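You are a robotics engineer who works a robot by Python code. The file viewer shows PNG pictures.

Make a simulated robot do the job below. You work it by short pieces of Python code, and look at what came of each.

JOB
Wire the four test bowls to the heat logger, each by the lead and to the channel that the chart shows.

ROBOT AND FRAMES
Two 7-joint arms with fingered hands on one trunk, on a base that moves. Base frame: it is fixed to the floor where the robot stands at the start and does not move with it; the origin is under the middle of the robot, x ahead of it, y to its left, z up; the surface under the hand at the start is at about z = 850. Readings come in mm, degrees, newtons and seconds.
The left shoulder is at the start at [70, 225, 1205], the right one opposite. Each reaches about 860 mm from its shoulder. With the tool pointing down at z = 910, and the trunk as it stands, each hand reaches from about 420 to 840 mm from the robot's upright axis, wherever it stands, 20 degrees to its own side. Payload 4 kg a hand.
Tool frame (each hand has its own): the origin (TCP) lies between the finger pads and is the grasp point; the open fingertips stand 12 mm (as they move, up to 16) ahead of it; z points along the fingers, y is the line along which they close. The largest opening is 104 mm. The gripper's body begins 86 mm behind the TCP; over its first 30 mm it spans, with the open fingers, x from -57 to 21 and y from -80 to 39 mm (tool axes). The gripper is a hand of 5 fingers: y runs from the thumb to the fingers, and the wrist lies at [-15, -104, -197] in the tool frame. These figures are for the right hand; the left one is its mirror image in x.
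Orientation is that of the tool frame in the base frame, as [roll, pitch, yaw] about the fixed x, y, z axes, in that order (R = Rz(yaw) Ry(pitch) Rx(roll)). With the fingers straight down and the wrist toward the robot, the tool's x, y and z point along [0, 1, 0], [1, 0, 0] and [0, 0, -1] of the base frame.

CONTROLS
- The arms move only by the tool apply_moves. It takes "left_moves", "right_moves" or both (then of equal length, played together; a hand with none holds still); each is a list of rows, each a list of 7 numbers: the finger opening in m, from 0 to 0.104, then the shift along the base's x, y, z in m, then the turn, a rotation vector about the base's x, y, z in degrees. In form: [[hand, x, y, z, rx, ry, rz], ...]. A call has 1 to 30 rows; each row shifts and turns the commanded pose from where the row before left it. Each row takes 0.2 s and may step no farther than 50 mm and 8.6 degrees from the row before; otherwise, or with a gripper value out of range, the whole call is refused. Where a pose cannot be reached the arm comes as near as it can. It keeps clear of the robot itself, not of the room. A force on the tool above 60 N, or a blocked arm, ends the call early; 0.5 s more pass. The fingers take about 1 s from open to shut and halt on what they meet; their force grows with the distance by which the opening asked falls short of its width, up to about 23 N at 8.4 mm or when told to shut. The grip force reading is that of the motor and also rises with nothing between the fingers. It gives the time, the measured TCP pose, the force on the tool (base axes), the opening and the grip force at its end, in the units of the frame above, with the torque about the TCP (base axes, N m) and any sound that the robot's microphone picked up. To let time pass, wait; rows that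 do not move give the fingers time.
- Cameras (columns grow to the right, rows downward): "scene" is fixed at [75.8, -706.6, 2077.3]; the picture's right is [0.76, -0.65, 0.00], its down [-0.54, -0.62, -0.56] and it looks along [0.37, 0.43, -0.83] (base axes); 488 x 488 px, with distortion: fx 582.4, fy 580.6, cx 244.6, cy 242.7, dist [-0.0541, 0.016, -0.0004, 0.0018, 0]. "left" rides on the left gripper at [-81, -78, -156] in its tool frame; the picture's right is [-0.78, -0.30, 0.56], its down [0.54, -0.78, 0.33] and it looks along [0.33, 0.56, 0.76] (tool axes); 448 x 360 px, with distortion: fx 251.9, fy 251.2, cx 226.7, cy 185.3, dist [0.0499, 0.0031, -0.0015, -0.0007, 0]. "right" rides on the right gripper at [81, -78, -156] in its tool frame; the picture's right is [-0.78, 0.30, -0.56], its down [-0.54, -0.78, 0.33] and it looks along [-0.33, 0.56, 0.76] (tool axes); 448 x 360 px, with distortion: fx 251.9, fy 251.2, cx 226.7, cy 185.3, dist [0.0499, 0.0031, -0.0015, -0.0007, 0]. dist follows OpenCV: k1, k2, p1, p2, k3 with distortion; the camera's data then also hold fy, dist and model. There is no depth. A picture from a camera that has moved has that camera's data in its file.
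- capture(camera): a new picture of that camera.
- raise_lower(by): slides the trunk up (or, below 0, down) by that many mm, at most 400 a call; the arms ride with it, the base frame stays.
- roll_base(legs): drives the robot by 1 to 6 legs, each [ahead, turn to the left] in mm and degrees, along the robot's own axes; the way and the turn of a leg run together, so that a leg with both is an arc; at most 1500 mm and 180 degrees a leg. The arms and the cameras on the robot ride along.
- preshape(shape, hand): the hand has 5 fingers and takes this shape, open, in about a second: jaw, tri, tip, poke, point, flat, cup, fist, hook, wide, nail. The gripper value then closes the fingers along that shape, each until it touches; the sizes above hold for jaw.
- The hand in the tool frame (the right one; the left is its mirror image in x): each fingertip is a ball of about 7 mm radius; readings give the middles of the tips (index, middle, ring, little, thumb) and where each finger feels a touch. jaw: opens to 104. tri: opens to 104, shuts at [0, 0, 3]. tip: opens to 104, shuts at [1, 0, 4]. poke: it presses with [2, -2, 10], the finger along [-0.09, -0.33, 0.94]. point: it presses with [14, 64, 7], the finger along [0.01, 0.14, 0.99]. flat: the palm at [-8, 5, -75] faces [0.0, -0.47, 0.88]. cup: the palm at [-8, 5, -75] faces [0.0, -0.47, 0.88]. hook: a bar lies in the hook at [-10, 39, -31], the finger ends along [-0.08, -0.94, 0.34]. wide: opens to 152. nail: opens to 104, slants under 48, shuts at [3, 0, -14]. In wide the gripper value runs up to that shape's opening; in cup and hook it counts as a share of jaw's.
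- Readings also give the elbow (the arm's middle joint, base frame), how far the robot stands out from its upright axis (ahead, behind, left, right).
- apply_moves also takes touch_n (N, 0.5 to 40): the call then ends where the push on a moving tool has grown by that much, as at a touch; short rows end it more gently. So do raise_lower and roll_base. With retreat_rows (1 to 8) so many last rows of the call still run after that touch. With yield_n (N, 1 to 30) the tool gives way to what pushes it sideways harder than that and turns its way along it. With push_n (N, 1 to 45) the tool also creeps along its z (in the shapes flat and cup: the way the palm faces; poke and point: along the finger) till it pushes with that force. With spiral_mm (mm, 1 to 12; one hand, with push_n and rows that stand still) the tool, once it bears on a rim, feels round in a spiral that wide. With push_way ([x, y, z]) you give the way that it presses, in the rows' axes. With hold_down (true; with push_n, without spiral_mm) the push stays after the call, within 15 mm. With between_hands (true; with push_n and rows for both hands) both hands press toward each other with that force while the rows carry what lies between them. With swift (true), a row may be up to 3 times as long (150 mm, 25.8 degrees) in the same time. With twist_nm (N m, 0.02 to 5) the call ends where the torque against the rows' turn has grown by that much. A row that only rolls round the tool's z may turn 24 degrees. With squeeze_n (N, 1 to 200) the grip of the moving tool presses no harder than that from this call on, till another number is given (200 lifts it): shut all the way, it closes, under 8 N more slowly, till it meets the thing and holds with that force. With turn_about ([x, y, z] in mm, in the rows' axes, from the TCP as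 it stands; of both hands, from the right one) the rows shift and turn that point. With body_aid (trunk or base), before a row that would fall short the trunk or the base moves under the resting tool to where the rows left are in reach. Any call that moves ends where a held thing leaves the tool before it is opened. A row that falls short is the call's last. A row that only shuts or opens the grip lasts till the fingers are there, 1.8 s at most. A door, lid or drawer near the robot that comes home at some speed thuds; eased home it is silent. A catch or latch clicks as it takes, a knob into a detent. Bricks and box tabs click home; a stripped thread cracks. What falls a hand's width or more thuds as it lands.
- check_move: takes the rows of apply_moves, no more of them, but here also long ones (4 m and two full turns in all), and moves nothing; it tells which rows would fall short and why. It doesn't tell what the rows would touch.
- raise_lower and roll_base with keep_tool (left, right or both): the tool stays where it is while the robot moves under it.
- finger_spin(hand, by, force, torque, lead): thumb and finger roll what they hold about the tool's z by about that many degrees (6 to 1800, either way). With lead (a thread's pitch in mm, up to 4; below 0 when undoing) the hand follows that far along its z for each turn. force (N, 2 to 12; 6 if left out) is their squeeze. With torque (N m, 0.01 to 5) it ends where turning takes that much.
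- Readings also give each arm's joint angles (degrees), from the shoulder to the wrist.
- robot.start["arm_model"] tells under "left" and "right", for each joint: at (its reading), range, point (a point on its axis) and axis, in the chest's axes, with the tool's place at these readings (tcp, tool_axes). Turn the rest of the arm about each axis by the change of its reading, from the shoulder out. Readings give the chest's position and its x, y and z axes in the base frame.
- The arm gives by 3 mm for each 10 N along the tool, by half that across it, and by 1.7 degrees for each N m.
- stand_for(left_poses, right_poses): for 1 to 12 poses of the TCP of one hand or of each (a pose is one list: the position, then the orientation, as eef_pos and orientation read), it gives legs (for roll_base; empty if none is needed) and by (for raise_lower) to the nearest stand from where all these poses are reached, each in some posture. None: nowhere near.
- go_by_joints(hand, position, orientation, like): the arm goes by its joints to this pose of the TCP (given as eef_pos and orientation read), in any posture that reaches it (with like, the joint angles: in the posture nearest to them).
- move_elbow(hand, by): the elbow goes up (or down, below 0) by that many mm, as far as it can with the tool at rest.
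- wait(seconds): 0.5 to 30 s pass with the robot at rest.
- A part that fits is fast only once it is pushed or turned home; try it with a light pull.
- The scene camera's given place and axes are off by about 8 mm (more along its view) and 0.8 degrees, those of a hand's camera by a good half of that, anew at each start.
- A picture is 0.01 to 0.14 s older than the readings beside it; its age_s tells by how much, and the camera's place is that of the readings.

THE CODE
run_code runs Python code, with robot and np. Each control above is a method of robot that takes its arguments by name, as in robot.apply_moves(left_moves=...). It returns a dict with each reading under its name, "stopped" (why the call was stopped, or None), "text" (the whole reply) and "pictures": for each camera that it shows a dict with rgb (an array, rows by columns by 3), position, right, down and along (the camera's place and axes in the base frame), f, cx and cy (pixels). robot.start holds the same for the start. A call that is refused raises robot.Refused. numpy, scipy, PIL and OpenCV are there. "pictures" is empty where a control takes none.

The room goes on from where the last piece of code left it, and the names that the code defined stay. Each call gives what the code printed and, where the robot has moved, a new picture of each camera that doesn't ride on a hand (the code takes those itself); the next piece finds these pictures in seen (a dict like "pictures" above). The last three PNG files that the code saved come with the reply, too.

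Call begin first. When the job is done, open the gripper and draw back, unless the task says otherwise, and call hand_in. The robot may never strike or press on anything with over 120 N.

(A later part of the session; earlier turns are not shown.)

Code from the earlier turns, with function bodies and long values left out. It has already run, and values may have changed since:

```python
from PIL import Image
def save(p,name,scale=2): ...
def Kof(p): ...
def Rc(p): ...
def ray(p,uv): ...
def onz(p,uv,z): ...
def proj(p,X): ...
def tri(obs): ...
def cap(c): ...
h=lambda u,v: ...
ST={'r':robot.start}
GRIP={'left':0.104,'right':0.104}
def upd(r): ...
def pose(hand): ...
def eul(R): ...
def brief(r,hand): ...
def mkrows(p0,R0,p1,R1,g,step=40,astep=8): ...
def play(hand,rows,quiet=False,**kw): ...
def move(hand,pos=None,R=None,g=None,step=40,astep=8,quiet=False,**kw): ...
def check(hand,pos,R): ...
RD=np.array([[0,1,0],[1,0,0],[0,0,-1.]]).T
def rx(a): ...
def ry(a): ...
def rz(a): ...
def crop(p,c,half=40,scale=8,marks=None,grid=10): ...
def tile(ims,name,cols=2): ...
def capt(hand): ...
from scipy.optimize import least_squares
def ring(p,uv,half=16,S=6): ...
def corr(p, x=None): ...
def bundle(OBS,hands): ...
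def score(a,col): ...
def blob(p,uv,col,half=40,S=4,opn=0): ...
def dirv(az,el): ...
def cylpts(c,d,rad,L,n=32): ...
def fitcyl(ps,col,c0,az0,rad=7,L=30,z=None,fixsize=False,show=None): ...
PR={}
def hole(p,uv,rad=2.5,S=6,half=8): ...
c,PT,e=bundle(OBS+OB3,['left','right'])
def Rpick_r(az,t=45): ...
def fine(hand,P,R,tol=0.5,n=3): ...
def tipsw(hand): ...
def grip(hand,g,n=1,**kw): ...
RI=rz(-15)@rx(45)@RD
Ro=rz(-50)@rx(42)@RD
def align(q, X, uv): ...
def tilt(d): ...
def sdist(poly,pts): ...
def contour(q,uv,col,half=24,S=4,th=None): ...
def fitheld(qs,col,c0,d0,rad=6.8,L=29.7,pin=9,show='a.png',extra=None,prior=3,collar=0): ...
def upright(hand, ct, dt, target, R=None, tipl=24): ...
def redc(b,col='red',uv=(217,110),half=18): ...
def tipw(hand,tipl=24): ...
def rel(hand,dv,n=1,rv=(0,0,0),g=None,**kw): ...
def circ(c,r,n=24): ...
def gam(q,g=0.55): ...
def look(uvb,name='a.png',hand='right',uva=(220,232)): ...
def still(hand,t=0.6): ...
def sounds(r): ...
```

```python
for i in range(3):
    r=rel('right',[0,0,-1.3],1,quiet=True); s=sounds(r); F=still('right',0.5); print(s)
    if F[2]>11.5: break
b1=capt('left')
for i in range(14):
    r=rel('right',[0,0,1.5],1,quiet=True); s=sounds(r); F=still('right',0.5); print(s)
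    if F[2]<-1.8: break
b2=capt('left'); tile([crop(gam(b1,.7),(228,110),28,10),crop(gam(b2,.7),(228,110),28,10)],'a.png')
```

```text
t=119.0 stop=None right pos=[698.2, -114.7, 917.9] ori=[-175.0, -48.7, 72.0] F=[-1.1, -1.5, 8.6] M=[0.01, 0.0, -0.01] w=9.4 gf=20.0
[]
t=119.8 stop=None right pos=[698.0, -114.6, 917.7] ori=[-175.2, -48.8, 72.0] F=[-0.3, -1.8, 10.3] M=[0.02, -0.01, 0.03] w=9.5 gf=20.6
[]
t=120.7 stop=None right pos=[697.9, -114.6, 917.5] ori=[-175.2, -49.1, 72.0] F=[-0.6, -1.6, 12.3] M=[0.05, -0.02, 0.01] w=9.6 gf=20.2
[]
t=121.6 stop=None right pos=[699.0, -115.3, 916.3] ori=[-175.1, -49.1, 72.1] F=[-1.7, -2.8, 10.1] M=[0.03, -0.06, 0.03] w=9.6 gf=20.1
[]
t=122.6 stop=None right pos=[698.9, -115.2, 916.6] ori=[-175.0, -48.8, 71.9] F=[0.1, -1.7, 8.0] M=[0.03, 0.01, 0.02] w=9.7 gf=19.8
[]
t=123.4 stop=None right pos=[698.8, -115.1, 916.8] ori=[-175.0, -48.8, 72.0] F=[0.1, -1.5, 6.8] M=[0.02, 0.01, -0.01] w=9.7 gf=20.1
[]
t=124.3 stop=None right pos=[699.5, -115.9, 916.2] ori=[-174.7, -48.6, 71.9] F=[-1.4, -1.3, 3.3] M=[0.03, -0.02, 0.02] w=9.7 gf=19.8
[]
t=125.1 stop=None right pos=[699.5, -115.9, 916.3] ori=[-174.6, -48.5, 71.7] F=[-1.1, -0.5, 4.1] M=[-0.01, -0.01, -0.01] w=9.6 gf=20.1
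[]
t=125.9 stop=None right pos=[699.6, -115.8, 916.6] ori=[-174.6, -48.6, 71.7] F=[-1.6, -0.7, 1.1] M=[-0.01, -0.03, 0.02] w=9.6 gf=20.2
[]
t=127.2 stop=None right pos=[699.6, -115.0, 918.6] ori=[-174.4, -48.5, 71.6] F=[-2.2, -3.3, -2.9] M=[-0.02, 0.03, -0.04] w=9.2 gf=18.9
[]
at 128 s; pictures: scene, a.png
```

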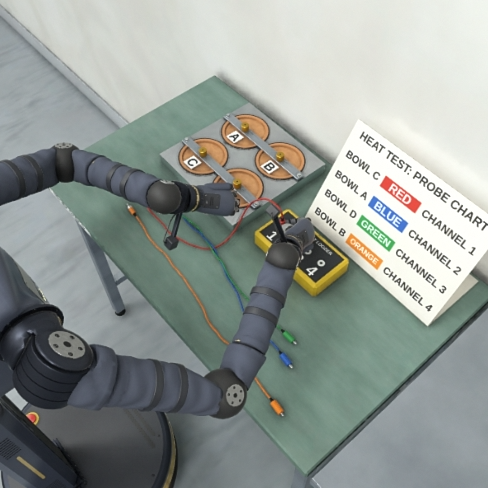

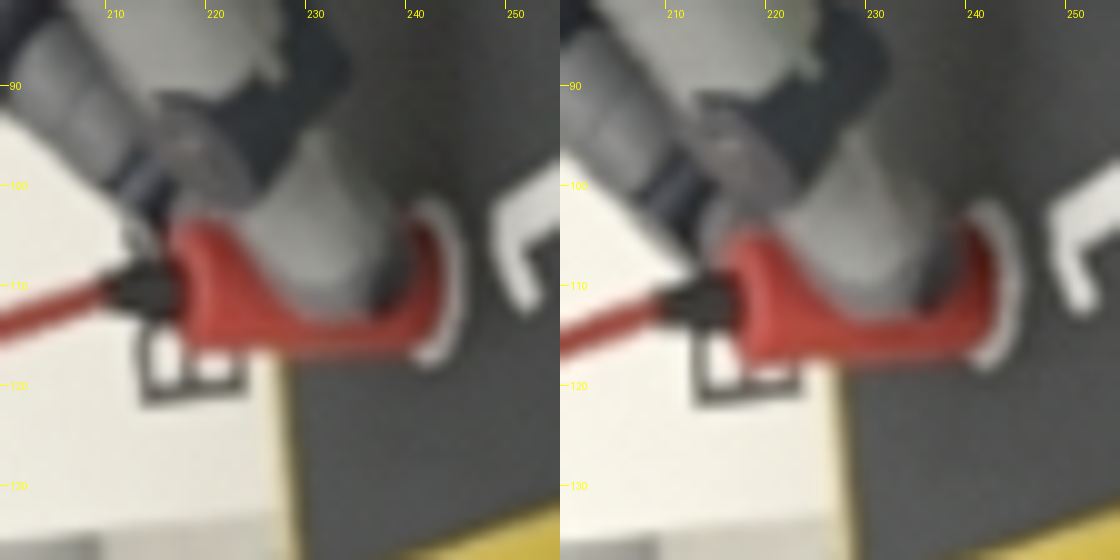

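```python
r=rel('right',[-0.5,-1.2,-3],2,quiet=True); F=still('right',0.5)
r=rel('right',[0,-0.3,-3],2,quiet=True); F=still('right',0.5)
r=rel('right',[0,0,2],1,quiet=True); F=still('right',0.5)
r=grip('right',0.016,2); print(sounds(r))
r=grip('right',0.032,2); print(sounds(r))
p,R=pose('right')
r=rel('right',-R[:,2]*60,5); print(sounds(r))
a=capt('right');b=capt('left'); tile([crop(gam(a,.7),proj(corr(a),PT['ch1']+[0,0,15]),28,10),crop(gam(b,.7),(228,110),28,10)],'a.png')
```

```text
t=129.0 stop=None right pos=[697.9, -116.1, 917.2] ori=[-174.8, -48.7, 71.9] F=[1.2, -1.1, 3.8] M=[-0.02, -0.02, -0.01] w=8.5 gf=19.5
t=130.2 stop=None right pos=[699.7, -116.0, 917.6] ori=[-175.2, -48.9, 72.1] F=[1.5, -2.0, 6.8] M=[-0.01, -0.05, 0.0] w=8.8 gf=20.1
t=131.3 stop=None right pos=[698.9, -116.3, 918.3] ori=[-174.9, -48.7, 71.9] F=[1.0, -1.2, 4.9] M=[0.03, -0.07, 0.0] w=8.1 gf=20.3
t=133.0 stop=None right pos=[699.0, -116.4, 918.0] ori=[-174.9, -48.7, 71.9] F=[0.2, 0.0, 0.2] M=[0.0, -0.02, 0.0] w=16.5 gf=0.0
[]
t=134.1 stop=None right pos=[699.1, -116.4, 918.2] ori=[-174.9, -48.7, 71.9] F=[-0.3, 0.3, 0.1] M=[-0.01, 0.01, 0.01] w=29.3 gf=0.0
[]
t=135.6 stop=None right pos=[690.2, -161.2, 955.5] ori=[-174.5, -48.4, 71.5] F=[0.1, -0.1, -0.1] M=[0.02, 0.02, -0.02] w=29.3 gf=0.1
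[]
at 136 s; pictures: scene, a.png
```

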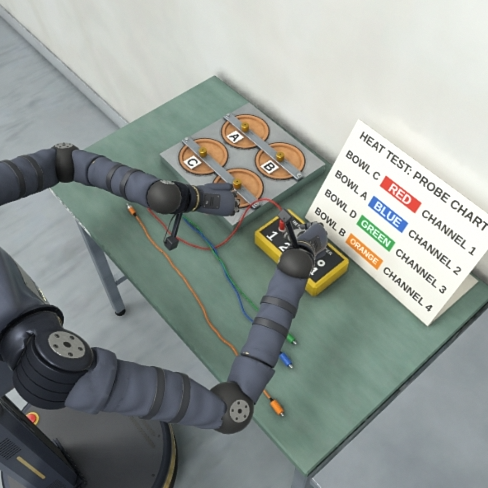

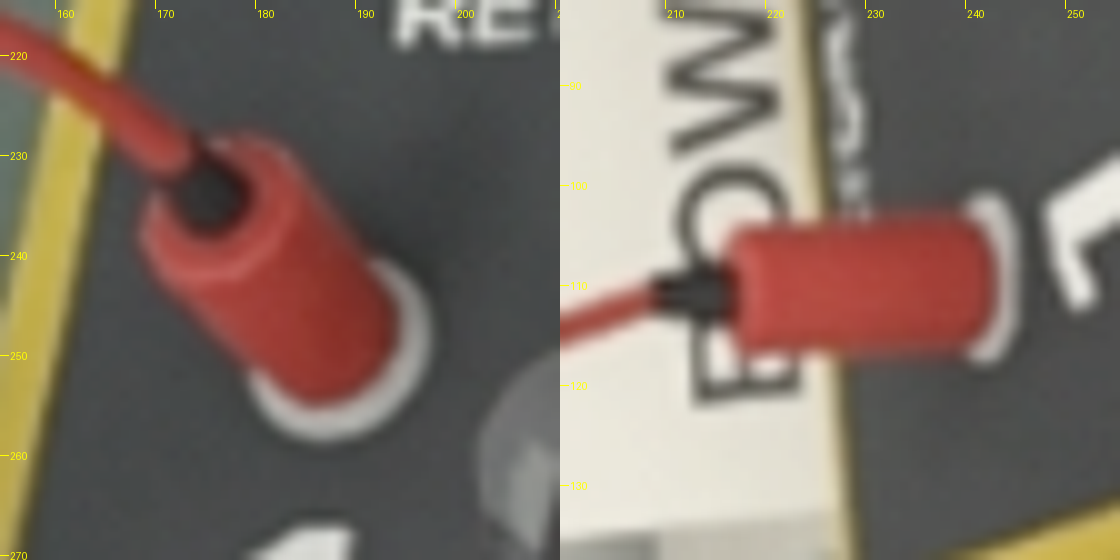

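```python
move('right',[620,-280,990],rz(-10)@rx(20)@RD)
V=[]
for P,R in [([530,-400,940],RD),([500,-430,930],rz(40)@RD)]:
    r=move('right',P,R); upd(robot.wait(seconds=0.5)); V.append(capt('right'))
for col in ('blue','green','orange'):
    try: 
        print('old',PR[col]); 
        xx=fitcyl(V,col,PR[col][:3],PR[col][3],rad=6.8,L=29.7,z=856.4,fixsize=True,show='b.png' if col=='blue' else None)
        if col!='orange': PR[col]=xx
    except Exception as ex: print(col,ex)
tile([Image.fromarray(p['rgb']) for p in V],'a.png')
```

```text
t=136.8 stop=None right pos=[618.6, -280.6, 991.0] ori=[179.8, -19.9, 80.2] F=[1.5, 0.5, 0.0] M=[-0.03, 0.06, 0.01] w=29.4 gf=0.1
t=138.1 stop=None right pos=[530.1, -396.9, 937.7] ori=[-180.0, 0.0, 89.9] F=[0.5, 0.6, -0.9] M=[0.0, 0.01, -0.04] w=29.4 gf=0.1
t=140.3 stop=None right pos=[500.8, -431.6, 929.0] ori=[179.8, -0.1, 130.3] F=[-0.2, -0.1, -0.3] M=[0.01, 0.0, 0.02] w=29.4 gf=0.0
old [ 476.7 -361.1  855.1  -97.4    6.9   30.1]
blue [ 477.3 -361.4  856.4  -97.8    6.9   29.7] n 2 rms [0.8, 1.0]
old [ 521.1 -324.9  855.   -89.5    6.7   29.6]
green [ 521.3 -325.   856.4  -89.4    6.8   29.7] n 2 rms [0.9, 1.2]
old [ 387.6 -428.7  858.6  -95.6    6.9   29.7]
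orange [ 387.6 -429.6  856.4  -96.1    7.    29.7] n 1 rms [0.6]
at 141 s; pictures: scene, b.png, a.png
```

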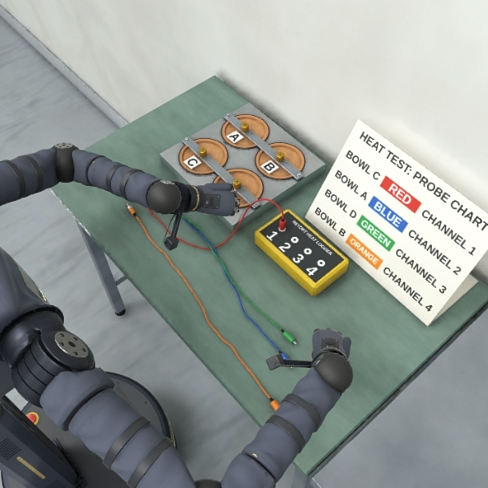

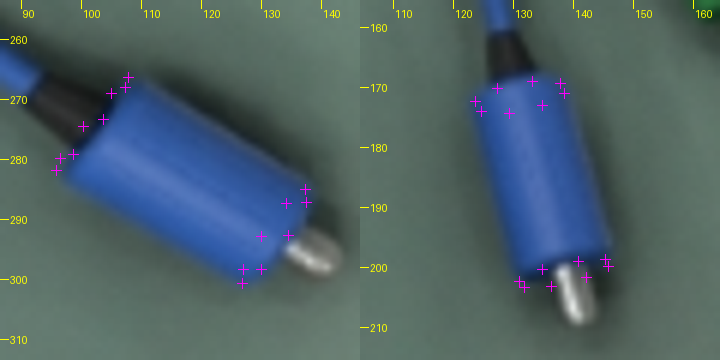

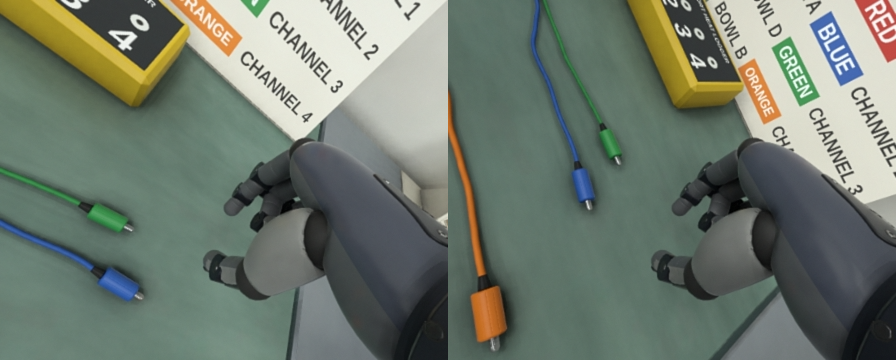

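```python
def approach(hand,x,R,back=5,g=0.032):
    d=dirv(x[3],0); T=x[:3]-back*d
    GRIP[hand]=g
    move(hand,[T[0],T[1],930],R,quiet=True)
    move(hand,[T[0],T[1],880],R,quiet=True)
    r=move(hand,[T[0],T[1],867],R,step=8,quiet=True)
    r=move(hand,[T[0],T[1],855],R,step=1.5,touch_n=2.5)
    print(r.get(hand+'_touch'),tipsw(hand)[[0,4]], 'target',T)
    return r
def close_lift(hand,name='a.png'):
    a0=capt(hand)
    r=grip(hand,0.02,2,quiet=True)
    r=grip(hand,0.0,3,squeeze_n=20)
    a=capt(hand)
    r=rel(hand,[0,0,25],3)
    print(r[hand+'_fingertips'],r.get(hand+'_touch'))
    b=capt(hand); uv=(218,235) if hand=='right' else (235,235)
    tile([crop(gam(q,.7),uv,35,6) for q in (a0,a,b)],name,3)
x=PR['blue']
r=approach('right',x,Rpick_r(x[3]))
if r['stopped'] and r['right_eef_pos'][2]<863: close_lift('right')
```

```text
t=146.4 stop=stopped in row 7 (right hand): the force on the tool changed by as much as was asked; the commanded pose now lies on the row's line, as far along as the tool got right pos=[477.5, -356.2, 861.9] ori=[179.9, 45.0, 82.1] F=[0.2, 0.2, 1.2] M=[-0.06, 0.04, 0.03] w=31.4 gf=0.0
[None, None, None, None, [3.1, -27.6, 12.3]] [[ 500.2 -362.6  860.2]
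 [ 452.8 -355.1  860.2]] target [ 477.9 -356.4  856.4]
t=148.4 stop=None right pos=[477.5, -356.4, 862.4] ori=[179.7, 45.0, 82.0] F=[-0.1, -0.9, 3.5] M=[0.0, -0.05, 0.0] w=15.0 gf=14.1
t=149.5 stop=None right pos=[477.3, -358.1, 885.9] ori=[179.9, 45.0, 82.2] F=[-0.5, -0.1, -0.2] M=[-0.04, 0.01, -0.01] w=13.7 gf=10.6
[[1.9, 11.7, 2.5], [-9.4, -2.1, -59.3], [-25.5, -4.1, -64.9], [-36.7, -6.0, -69.9], [5.5, -11.7, 2.6]] [[3.5, 7.8, 3.6], None, None, None, [4.1, -6.6, 3.1]]
at 150 s; pictures: scene, a.png
```

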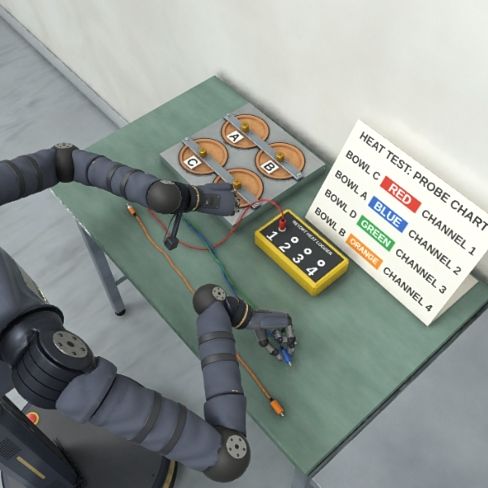

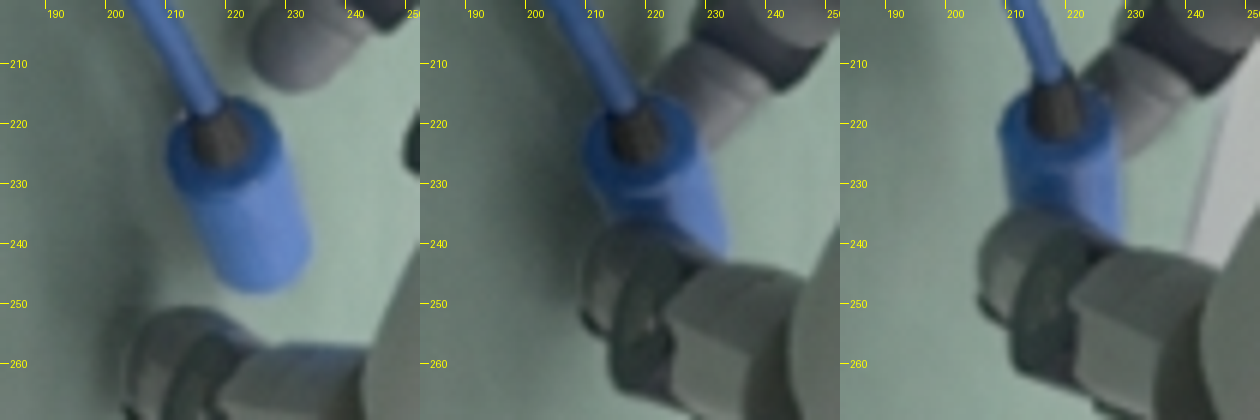

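```python
def intool(q,p,R):
    q=dict(q); M=Rc(q)@R; q['position']=R.T@(np.array(q['position'])-p); q['right'],q['down'],q['along']=M; return q
def fittool(qs,col,c0,d0,rad=6.8,L=29.7,pin=9,show='a.png',prior=3,nstart=5,shift=0.8,sr=10):
    # qs: cameras in the holding tool's frame; the first is that hand's own
    data=[(q,contour(q,proj(q,c0),col)) for q in qs]
    u=np.cross(d0,[0,1.,0]);u/=np.linalg.norm(u);v=np.cross(d0,u); n=len(qs)
    def dd(x): 
        d=d0+u*x[3]/57.3+v*x[4]/57.3; return d/np.linalg.norm(d)
    def sh(x): return np.r_[[0,0],x[5:]].reshape(-1,2)
    def f(x,sc):
        P=cylpts(x[:3],dd(x),rad,L,20)
        res=np.concatenate([sdist(proj(q,P)+s_,b) for (q,b),s_ in zip(data,sh(x))])
        res=0.6*np.sign(res)*np.sqrt(res**2/(res**2+sc**2))*np.where(res>0,1.3,1)
        return np.concatenate([res,(x[:3]-c0)/prior*0.7,x[3:5]/12*0.7,x[5:]/shift*0.7])
    best=None; rng=np.random.default_rng(0)
    for k in range(nstart):
        x=np.r_[c0,0,0,np.zeros(2*n-2)]
        if k: x[:5]+=rng.normal(size=5)*[1.5,1.5,1.5,7,7]
        for sc in (2,0.7): s=least_squares(f,x,args=(sc,),max_nfev=25); x=s.x
        if best is None or s.cost<best.cost: best=s
    c=best.x[:3]; d=dd(best.x)
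    print('in tool',c,np.round(d,3).tolist(),'shifts',sh(best.x)[1:].tolist() and np.round(sh(best.x)[1:],1).tolist())
    ims=[crop(gam(q,.7),proj(q,c+d*3),26,9,marks=np.r_[proj(q,cylpts(c,d,rad,L,12)),proj(q,[c+d*(L/2+pin),c-d*(L/2+sr)])]+s_) for (q,_),s_ in zip(data,sh(best.x))]
    if show: tile(ims,show,3)
    return c,d
def obs(hand):
    upd(robot.wait(seconds=0.6)); o='left' if hand=='right' else 'right'
    p,R=pose(hand); a=capt(hand); b=capt(o)
    return intool(corr(a),p,R),intool(corr(b),p,R)
move('right',[540,-310,960],Rpick_r(-90,30),step=20,astep=5)
r=move('right',[640,-220,970],rz(0)@rx(45)@RD,step=20,astep=5)
r=move('right',[670,-150,950],rz(30)@rx(45)@RD,step=20,astep=5)
qa1,qb1=obs('right')
r=move('right',[698,-158,945],RI,step=20,astep=5)
qa2,qb2=obs('right')
print(r['right_fingertips'],r.get('right_touch'))
ct,dt=fittool([qa2,qb1,qb2],'blue',np.array([2.,0,6]),np.array([-.707,0,.707]))
tile([Image.fromarray(q['rgb']) for q in (qa1,qb1,qa2,qb2)],'b.png')
```

```text
t=152.6 stop=None right pos=[540.8, -307.9, 961.0] ori=[179.9, 29.9, 90.2] F=[0.3, -0.4, -0.1] M=[0.0, -0.01, 0.0] w=11.2 gf=19.8
t=156.1 stop=None right pos=[639.6, -221.1, 969.3] ori=[-180.0, -44.9, 90.2] F=[-0.1, -0.3, 0.3] M=[-0.01, 0.02, 0.03] w=11.2 gf=20.0
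t=157.9 stop=None right pos=[671.1, -148.0, 951.7] ori=[179.8, -44.9, 119.9] F=[0.2, -0.2, 0.7] M=[-0.03, -0.01, -0.02] w=11.3 gf=19.5
t=160.7 stop=None right pos=[696.6, -158.8, 943.3] ori=[-179.3, -45.2, 74.9] F=[-0.1, 0.8, -0.2] M=[-0.01, -0.03, -0.02] w=11.0 gf=19.9
[[1.1, 11.4, 2.3], [-9.4, -2.1, -59.3], [-25.5, -4.1, -64.9], [-36.7, -6.0, -69.9], [1.6, -10.6, 1.1]] [[2.4, 6.7, 4.3], None, None, None, [3.0, -6.9, 3.1]]
in tool [ 1.7 -1.4  6.5] [-0.656, 0.016, 0.755] shifts [[-0.1, 0.3], [-0.6, 0.6]]
at 161 s; pictures: scene, a.png, b.png
```

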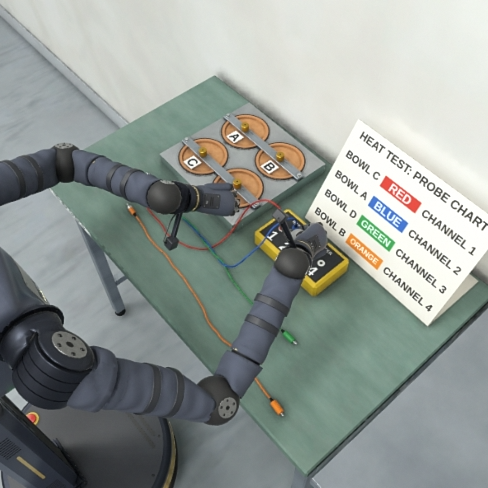

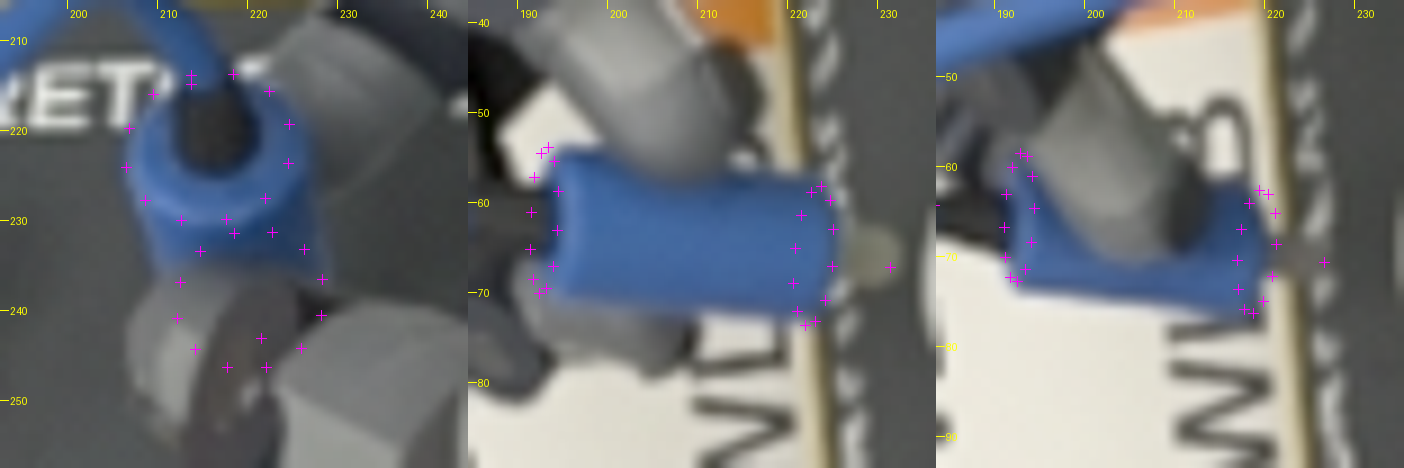

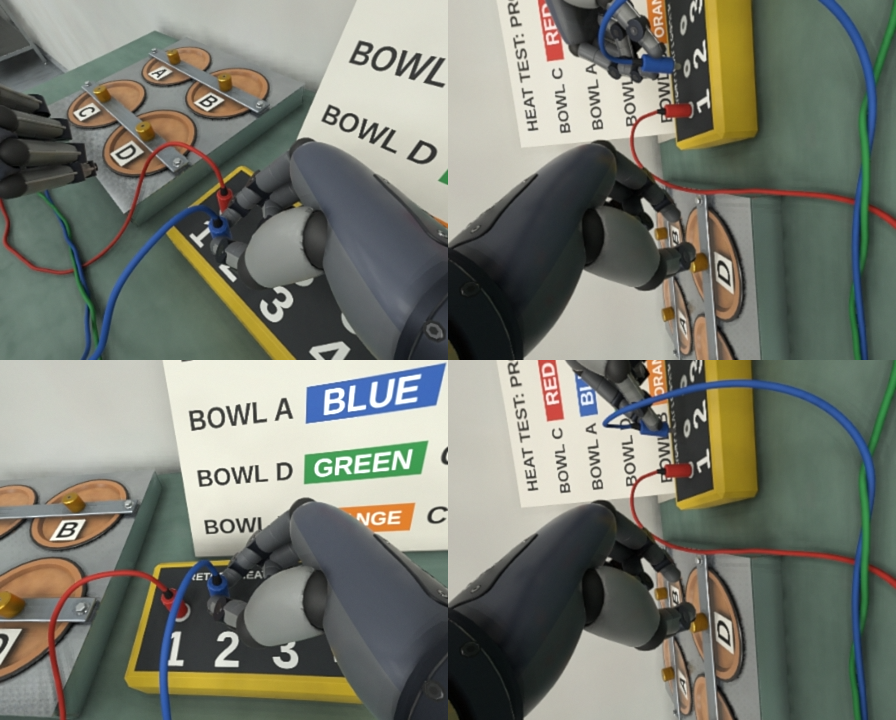

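```python
def hover(hand,S,hgt=5,tipl=24,R=None):
    P,Rn=upright(hand,ct,dt,S+np.array([0,0,hgt]),R=R,tipl=tipl)
    move(hand,P+[0,0,6],Rn,step=6,astep=3,quiet=True)
    upd(robot.wait(seconds=0.5))
    e_=S+np.array([0,0,hgt])-tipw(hand,tipl)
    rel(hand,e_,3,quiet=True); upd(robot.wait(seconds=0.5))
    print('tip-S',tipw(hand,tipl)-S,'tilt',tilt(pose(hand)[1]@dt),'ori',eul(pose(hand)[1]))
def showal(hand,S,rad=6.8,L=29.7,tipl=24,name='a.png',rs=9):
    o='left' if hand=='right' else 'right'
    p,R=pose(hand); a=corr(capt(hand)); b=corr(capt(o)); c=p+R@ct; d=R@dt
    ims=[]
    for q in (a,b):
        ims.append(crop(gam(q,.65),proj(q,c+d*12),26,11,marks=np.r_[proj(q,cylpts(c,d,rad,L,8)),proj(q,[c+d*tipl,S]),proj(q,circ(S,rs,8))]))
    tile(ims,name); return a,b
hover('right',PT['ch2'],4)
a,b=showal('right',PT['ch2'])
```

```text
tip-S [2.3 0.7 3.1] tilt [ 0.2 -0. ] ori [-179.   -41.    74.4]
at 164 s; pictures: scene, a.png
```

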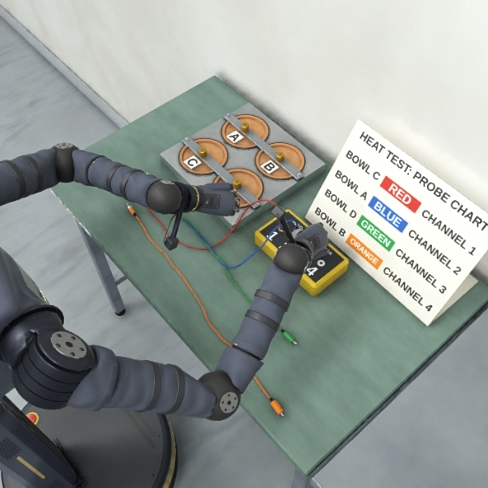

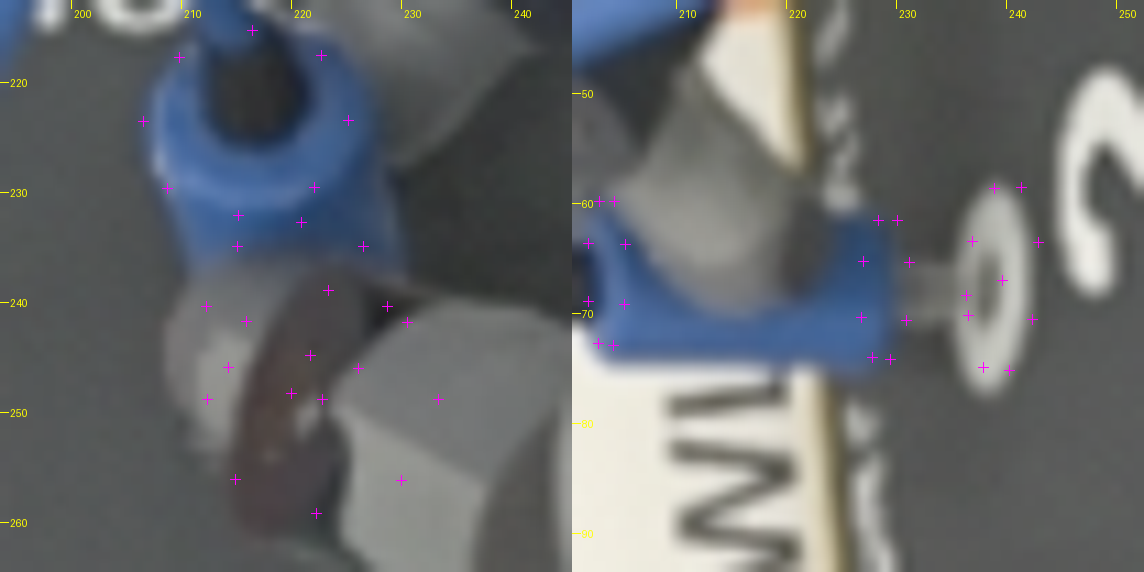

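```python
def press(hand,S,tipl=24,fmax=13,nmax=22,step=1.3,fstop_shallow=7,k=0.45):
    log=[];snap=False;F=np.zeros(3)
    for i in range(nmax):
        lat=np.clip(np.sign(F[:2])*np.maximum(np.abs(F[:2])-0.7,0)*k,-1,1)
        r=play(hand,[[0,lat[0]/1000,lat[1]/1000,-step/1000,0,0,0]],quiet=True); s=sounds(r)
        r=upd(robot.wait(seconds=0.5)); s+=sounds(r); F=np.array(r[hand+'_ft_force']); t=tipw(hand,tipl)-S
        print(i,'tip',t,'F',F,'w',r[hand+'_gripper_width'],'gf',r[hand+'_grasp_force'],s)
        if s: snap=True; break
        if F[2]>fmax: break
        if F[2]>fstop_shallow and t[2]>-2.0: print('shallow'); break
    return snap
rel('right',[-1.9,-0.6,-1],1,quiet=True)
snap=press('right',PT['ch2'])
a,b=showal('right',PT['ch2'])
```

```text
0 tip [0.8 0.3 0.1] F [ 0.6 -0.3  0.2] w 10.9 gf 20.2 []
1 tip [ 0.5 -1.4  0.3] F [ 0.9 -0.4  1.3] w 11.0 gf 19.9 []
2 tip [-0.6 -0.3 -1.5] F [0.1 0.5 2.1] w 11.0 gf 20.2 []
3 tip [-0.8 -0.5 -2.3] F [-0.4  0.5  3.5] w 11.0 gf 20.4 []
4 tip [-0.7 -0.5 -2.6] F [0.5 0.  3. ] w 11.0 gf 20.1 []
5 tip [ 0.1 -0.6 -2.6] F [-0.2 -0.3  4.2] w 11.0 gf 19.9 []
6 tip [-0.9 -0.9 -3. ] F [ 0.2 -0.2  5.5] w 11.0 gf 19.9 []
7 tip [-1.  -1.1 -3.2] F [0.  0.5 5.7] w 11.0 gf 19.9 []
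8 tip [-0.2 -0.5 -4.2] F [-0.6 -1.3  7.5] w 11.7 gf 19.9 []
9 tip [-0.3 -1.  -4.7] F [-0.5 -0.9  7.6] w 11.7 gf 19.7 []
10 tip [-0.8 -1.7 -5.8] F [-0.2 -0.8  8.4] w 11.8 gf 19.5 []
11 tip [ 0.2  0.1 -5.8] F [-1.9 -1.6 11. ] w 12.0 gf 20.4 []
12 tip [-1.  -0.1 -9.2] F [-0.1  0.   7.2] w 12.0 gf 19.7 ['heard: snap']
at 177 s; pictures: scene, a.png
```

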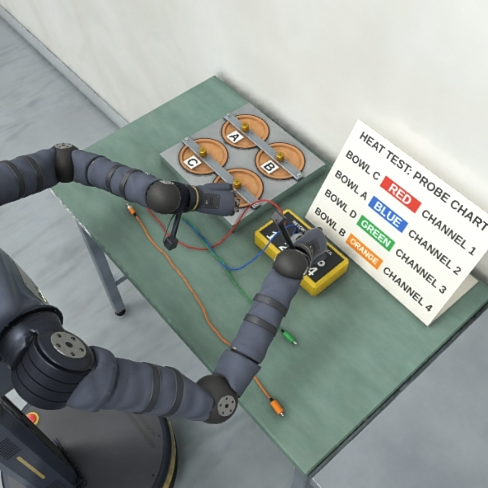

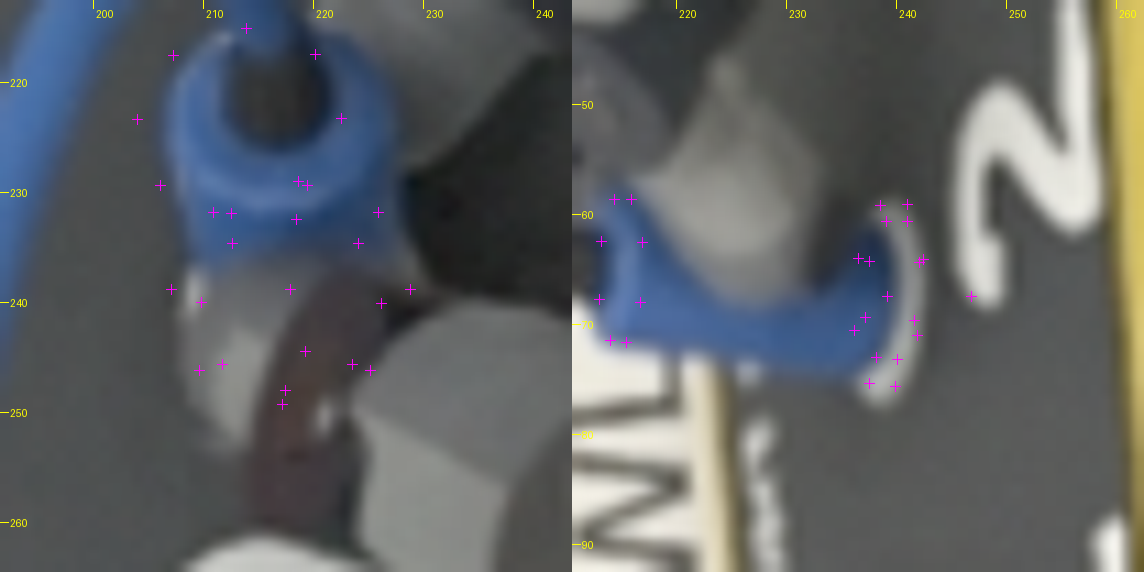

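```python
def stepto(hand,S,tipl,dz,cond,nmax=14,k=0.45):
    F=np.array(ST['r'][hand+'_ft_force']); ss=[]
    for i in range(nmax):
        lat=np.clip(np.sign(F[:2])*np.maximum(np.abs(F[:2])-0.7,0)*k,-1,1)
        r=play(hand,[[0,lat[0]/1000,lat[1]/1000,dz/1000,0,0,0]],quiet=True); ss+=sounds(r)
        r=upd(robot.wait(seconds=0.5)); ss+=sounds(r); F=np.array(r[hand+'_ft_force'])
        if cond(F[2]): break
    print('n',i+1,'tip',tipw(hand,tipl)-S,'F',F,ss); return F,ss
def finish(hand,S,tipl=24,gopen=0.030,back=60):
    stepto(hand,S,tipl,-1.2,lambda f:f>10,4)
    F,ss=stepto(hand,S,tipl,1.3,lambda f:f<-1.5,16)
    if F[2]>-1.5 or ss: print('NOT HOLDING?'); return False
    stepto(hand,S,tipl,-1.5,lambda f:f>4,8)
    r=grip(hand,0.016,2,quiet=True); r=grip(hand,gopen,2,quiet=True)
    p,R=pose(hand); r=rel(hand,-R[:,2]*back,5); print(sounds(r))
    return True
def showS(S,name='a.png'):
    a=corr(capt('right'));b=corr(capt('left'))
    tile([crop(gam(q,.7),proj(q,S+[0,0,15]),30,9) for q in (a,b)],name); return a,b
finish('right',PT['ch2']); a,b=showS(PT['ch2'])
```

```text
n 3 tip [-0.  -1.3 -9.8] F [-1.   0.5 11.2] []
n 10 tip [-0.9  0.  -8.3] F [ 0.   1.6 -5.3] []
n 5 tip [-1.4 -1.3 -9. ] F [-0.4 -0.3  4.6] []
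t=197.2 stop=None right pos=[687.2, -200.9, 958.7] ori=[-179.1, -41.2, 74.5] F=[-0.6, -0.4, 0.4] M=[-0.02, -0.01, 0.04] w=32.9 gf=0.0
[]
at 197 s; pictures: scene, a.png
```

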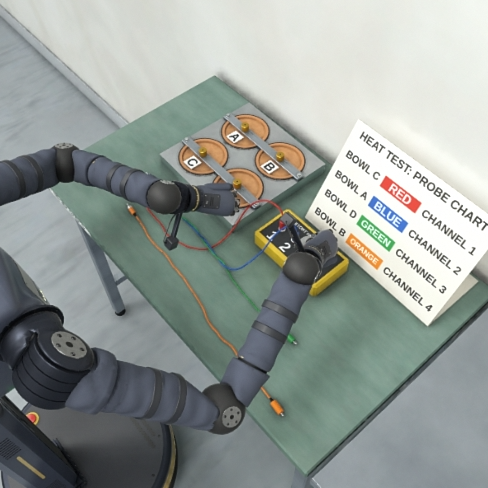

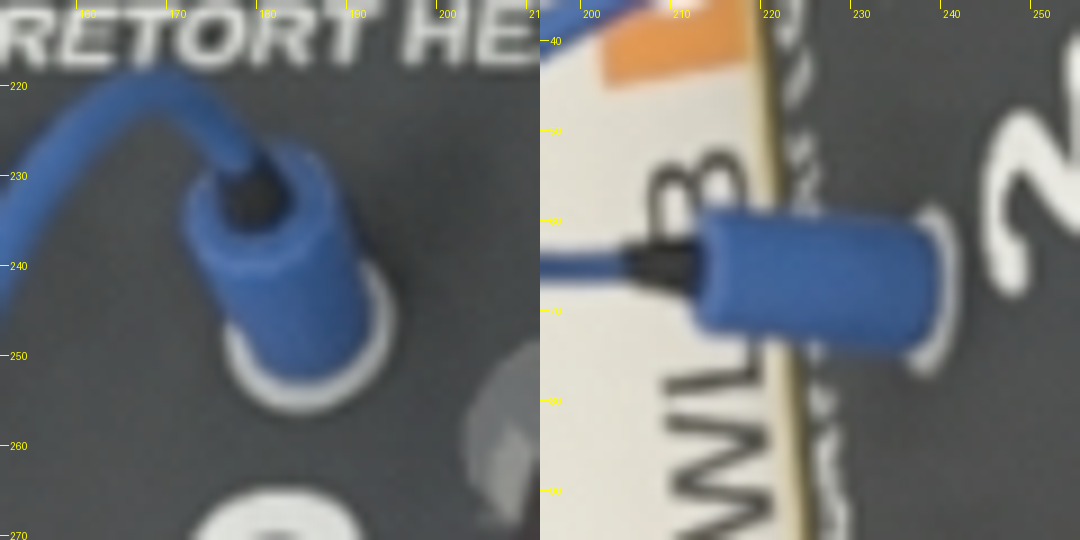

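```python
move('right',[620,-310,1000],rz(-10)@rx(20)@RD)
V=[]
for P,R in [([540,-390,940],RD),([520,-410,930],rz(40)@RD)]:
    r=move('right',P,R); upd(robot.wait(seconds=0.5)); V.append(capt('right'))
PR['green']=fitcyl(V,'green',PR['green'][:3],PR['green'][3],rad=6.8,L=29.7,z=856.4,fixsize=True,show='b.png')
tile([Image.fromarray(p['rgb']) for p in V+[capt('left')]],'a.png',3)
```

```text
t=198.6 stop=None right pos=[619.5, -309.2, 1001.4] ori=[-179.8, -19.8, 79.9] F=[-0.2, 0.2, -0.1] M=[-0.02, 0.01, -0.02] w=32.9 gf=0.1
t=199.9 stop=None right pos=[541.2, -389.7, 942.5] ori=[179.8, -0.1, 90.0] F=[-0.4, -0.4, 0.1] M=[-0.01, 0.0, -0.01] w=32.9 gf=0.0
t=201.9 stop=None right pos=[519.8, -410.1, 926.4] ori=[179.8, 0.2, 130.3] F=[0.3, 0.2, -0.1] M=[0.01, -0.03, 0.03] w=32.9 gf=0.0
green [ 521.7 -326.   856.4  -89.4    6.8   29.7] n 2 rms [0.5, 0.5]
at 202 s; pictures: scene, b.png, a.png
```

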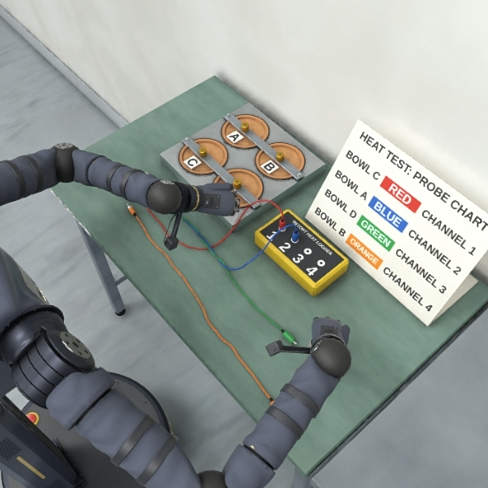

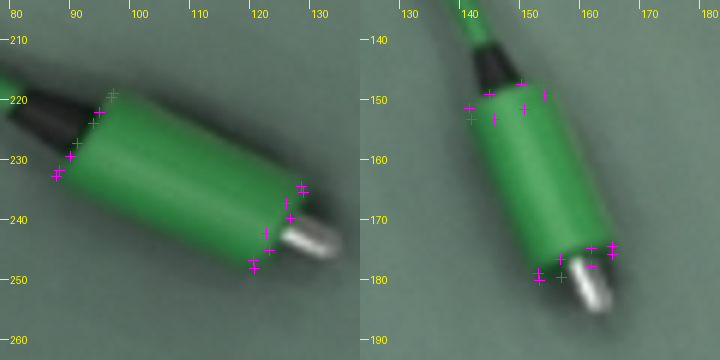

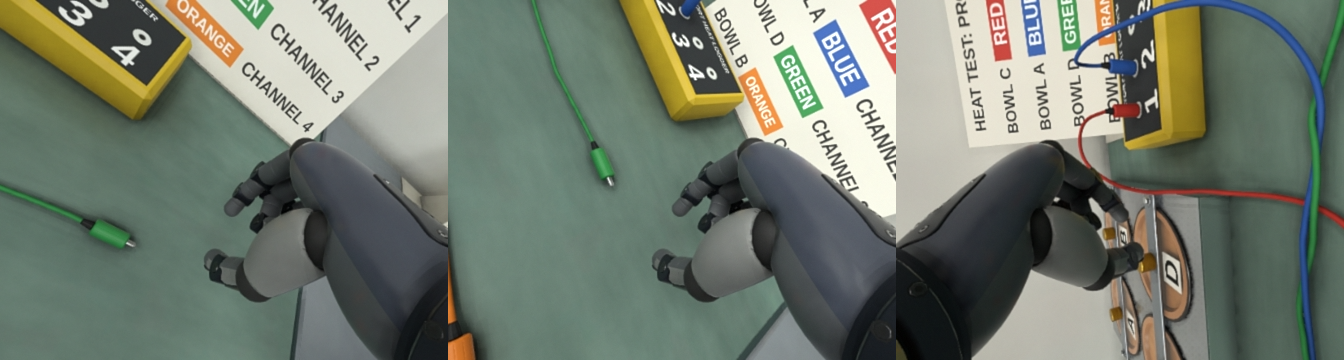

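```python
x=PR['green']
r=approach('right',x,Rpick_r(x[3]))
if r['stopped'] and r['right_eef_pos'][2]<863.5:
    F=still('right',0.5)
    if F[2]>0.7: rel('right',[0,0,1.0]); still('right',0.5)
    close_lift('right')
```

```text
t=208.1 stop=stopped in row 8 (right hand): the force on the tool changed by as much as was asked; the commanded pose now lies on the row's line, as far along as the tool got right pos=[521.9, -320.7, 860.0] ori=[179.8, 44.9, 90.6] F=[-0.1, -0.2, 0.5] M=[-0.02, -0.02, 0.03] w=28.0 gf=6.4
[None, None, None, None, [2.6, -11.1, 5.9]] [[ 536.8 -321.2  858.3]
 [ 507.5 -321.4  858.7]] target [ 521.6 -321.   856.4]
t=208.6 stop=None right pos=[521.9, -319.2, 860.6] ori=[-180.0, 45.1, 90.7] F=[-0.5, 0.4, 1.1] M=[-0.02, 0.02, 0.0] w=25.5 gf=0.8
t=209.2 stop=None right pos=[522.0, -319.8, 861.3] ori=[179.9, 44.9, 90.7] F=[0.1, 0.4, -0.1] M=[-0.01, 0.02, -0.02] w=30.2 gf=0.1
t=209.7 stop=None right pos=[522.0, -320.0, 861.3] ori=[179.9, 44.9, 90.7] F=[-0.3, 0.4, -0.4] M=[0.02, 0.03, 0.0] w=30.5 gf=0.2
t=212.7 stop=None right pos=[522.2, -320.0, 861.5] ori=[179.9, 44.9, 90.7] F=[0.8, -0.5, 1.2] M=[0.0, -0.02, 0.0] w=10.5 gf=19.9
t=213.8 stop=None right pos=[521.6, -321.3, 888.5] ori=[179.9, 44.9, 90.7] F=[0.2, 0.4, 0.0] M=[-0.01, 0.01, -0.03] w=11.1 gf=8.7
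[[1.1, 10.6, 4.5], [-8.7, -2.4, -58.9], [-24.9, -3.9, -65.7], [-37.2, -4.6, -71.3], [0.9, -12.4, 2.0]] [[1.1, 7.0, 3.2], None, None, None, [2.3, -7.5, 3.9]]
at 214 s; pictures: scene, a.png
```

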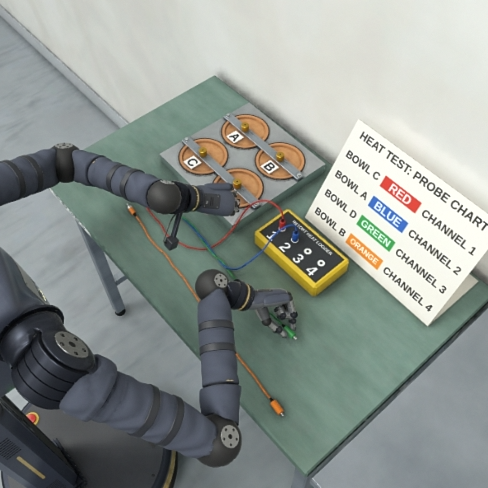

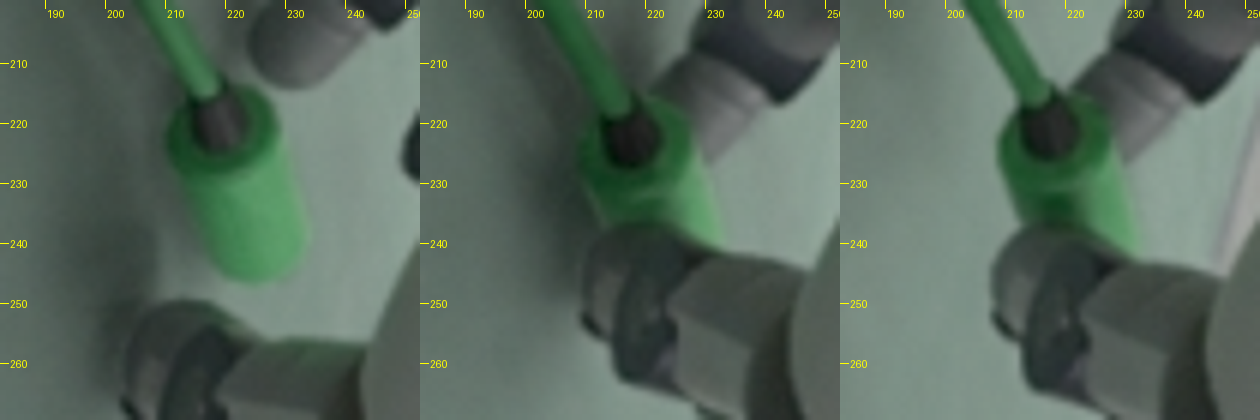

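```python
move('right',[570,-320,960],Rpick_r(-90,30),step=20,astep=5)
r=move('right',[640,-260,975],rz(0)@rx(45)@RD,step=20,astep=5)
move('left',[600,-60,985],Ro,step=20)
r=move('right',[675,-225,955],rz(30)@rx(45)@RD,step=20,astep=5)
qa1,qb1=obs('right')
r=move('right',[698,-207,945],RI,step=20,astep=5)
qa2,qb2=obs('right')
print(r['right_fingertips'],r.get('right_touch'))
ct,dt=fittool([qa2,qb1,qb2],'green',np.array([1.,0,6]),np.array([-.707,0,.707]))
tile([Image.fromarray(q['rgb']) for q in (qa1,qb1,qa2,qb2)],'b.png')
```

```text
t=215.5 stop=None right pos=[572.1, -318.9, 959.6] ori=[179.9, 30.2, 89.7] F=[-0.4, 0.3, -0.2] M=[0.0, -0.02, 0.01] w=12.1 gf=9.6
t=219.3 stop=None right pos=[637.5, -260.0, 975.7] ori=[180.0, -45.2, 90.2] F=[0.2, -0.4, -0.6] M=[-0.02, 0.01, 0.04] w=10.7 gf=8.9
t=220.8 stop=None left pos=[600.2, -60.1, 984.6] ori=[-180.0, -42.1, 40.4] F=[0.1, 0.4, -0.9] M=[0.02, 0.03, 0.01] w=20.2 gf=0.0
t=222.6 stop=None right pos=[675.5, -225.2, 954.3] ori=[180.0, -45.2, 120.2] F=[0.0, 0.4, 0.5] M=[-0.03, 0.02, 0.0] w=9.7 gf=20.3
t=225.6 stop=None right pos=[698.0, -206.1, 944.7] ori=[179.6, -45.0, 75.3] F=[-0.8, -0.5, -0.5] M=[0.02, 0.02, -0.02] w=9.7 gf=20.1
[[1.1, 10.6, 4.5], [-8.7, -2.4, -58.9], [-24.9, -3.9, -65.7], [-37.2, -4.6, -71.3], [0.7, -11.3, 1.3]] [[0.6, 6.7, 4.2], None, None, None, [2.2, -7.0, 3.7]]
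in tool [-0.2 -0.9  6.6] [-0.789, -0.074, 0.609] shifts [[0.1, 0.6], [-0.5, -0.6]]
at 226 s; pictures: scene, a.png, b.png
```

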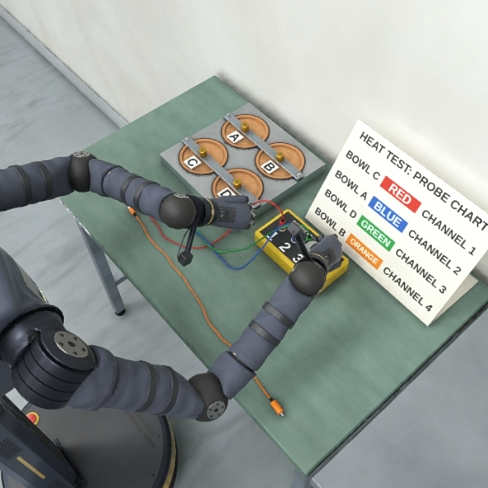

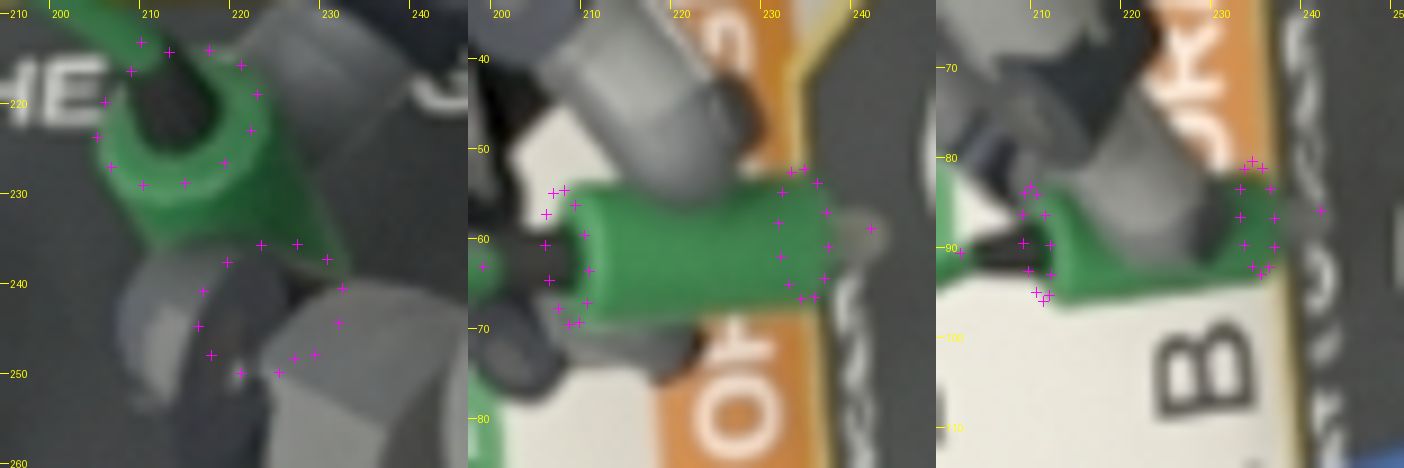

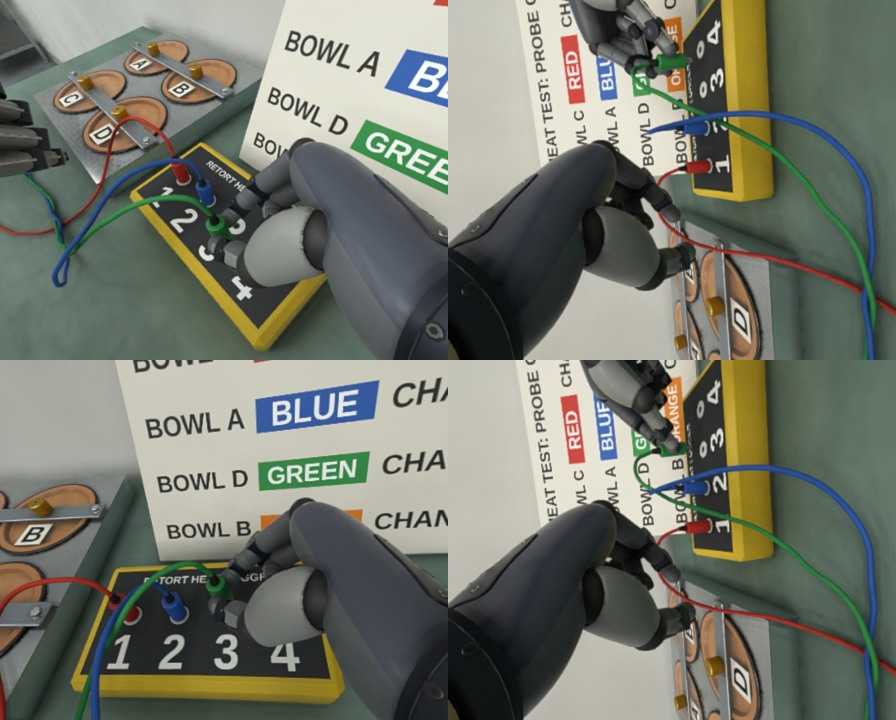

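```python
hover('right',PT['ch3'],4)
a,b=showal('right',PT['ch3']); save(b,'b.png')
```

```text
tip-S [ 0.1 -0.5  4. ] tilt [-0.5 -0. ] ori [173.8 -52.   79.8]
at 229 s; pictures: scene, a.png, b.png
```

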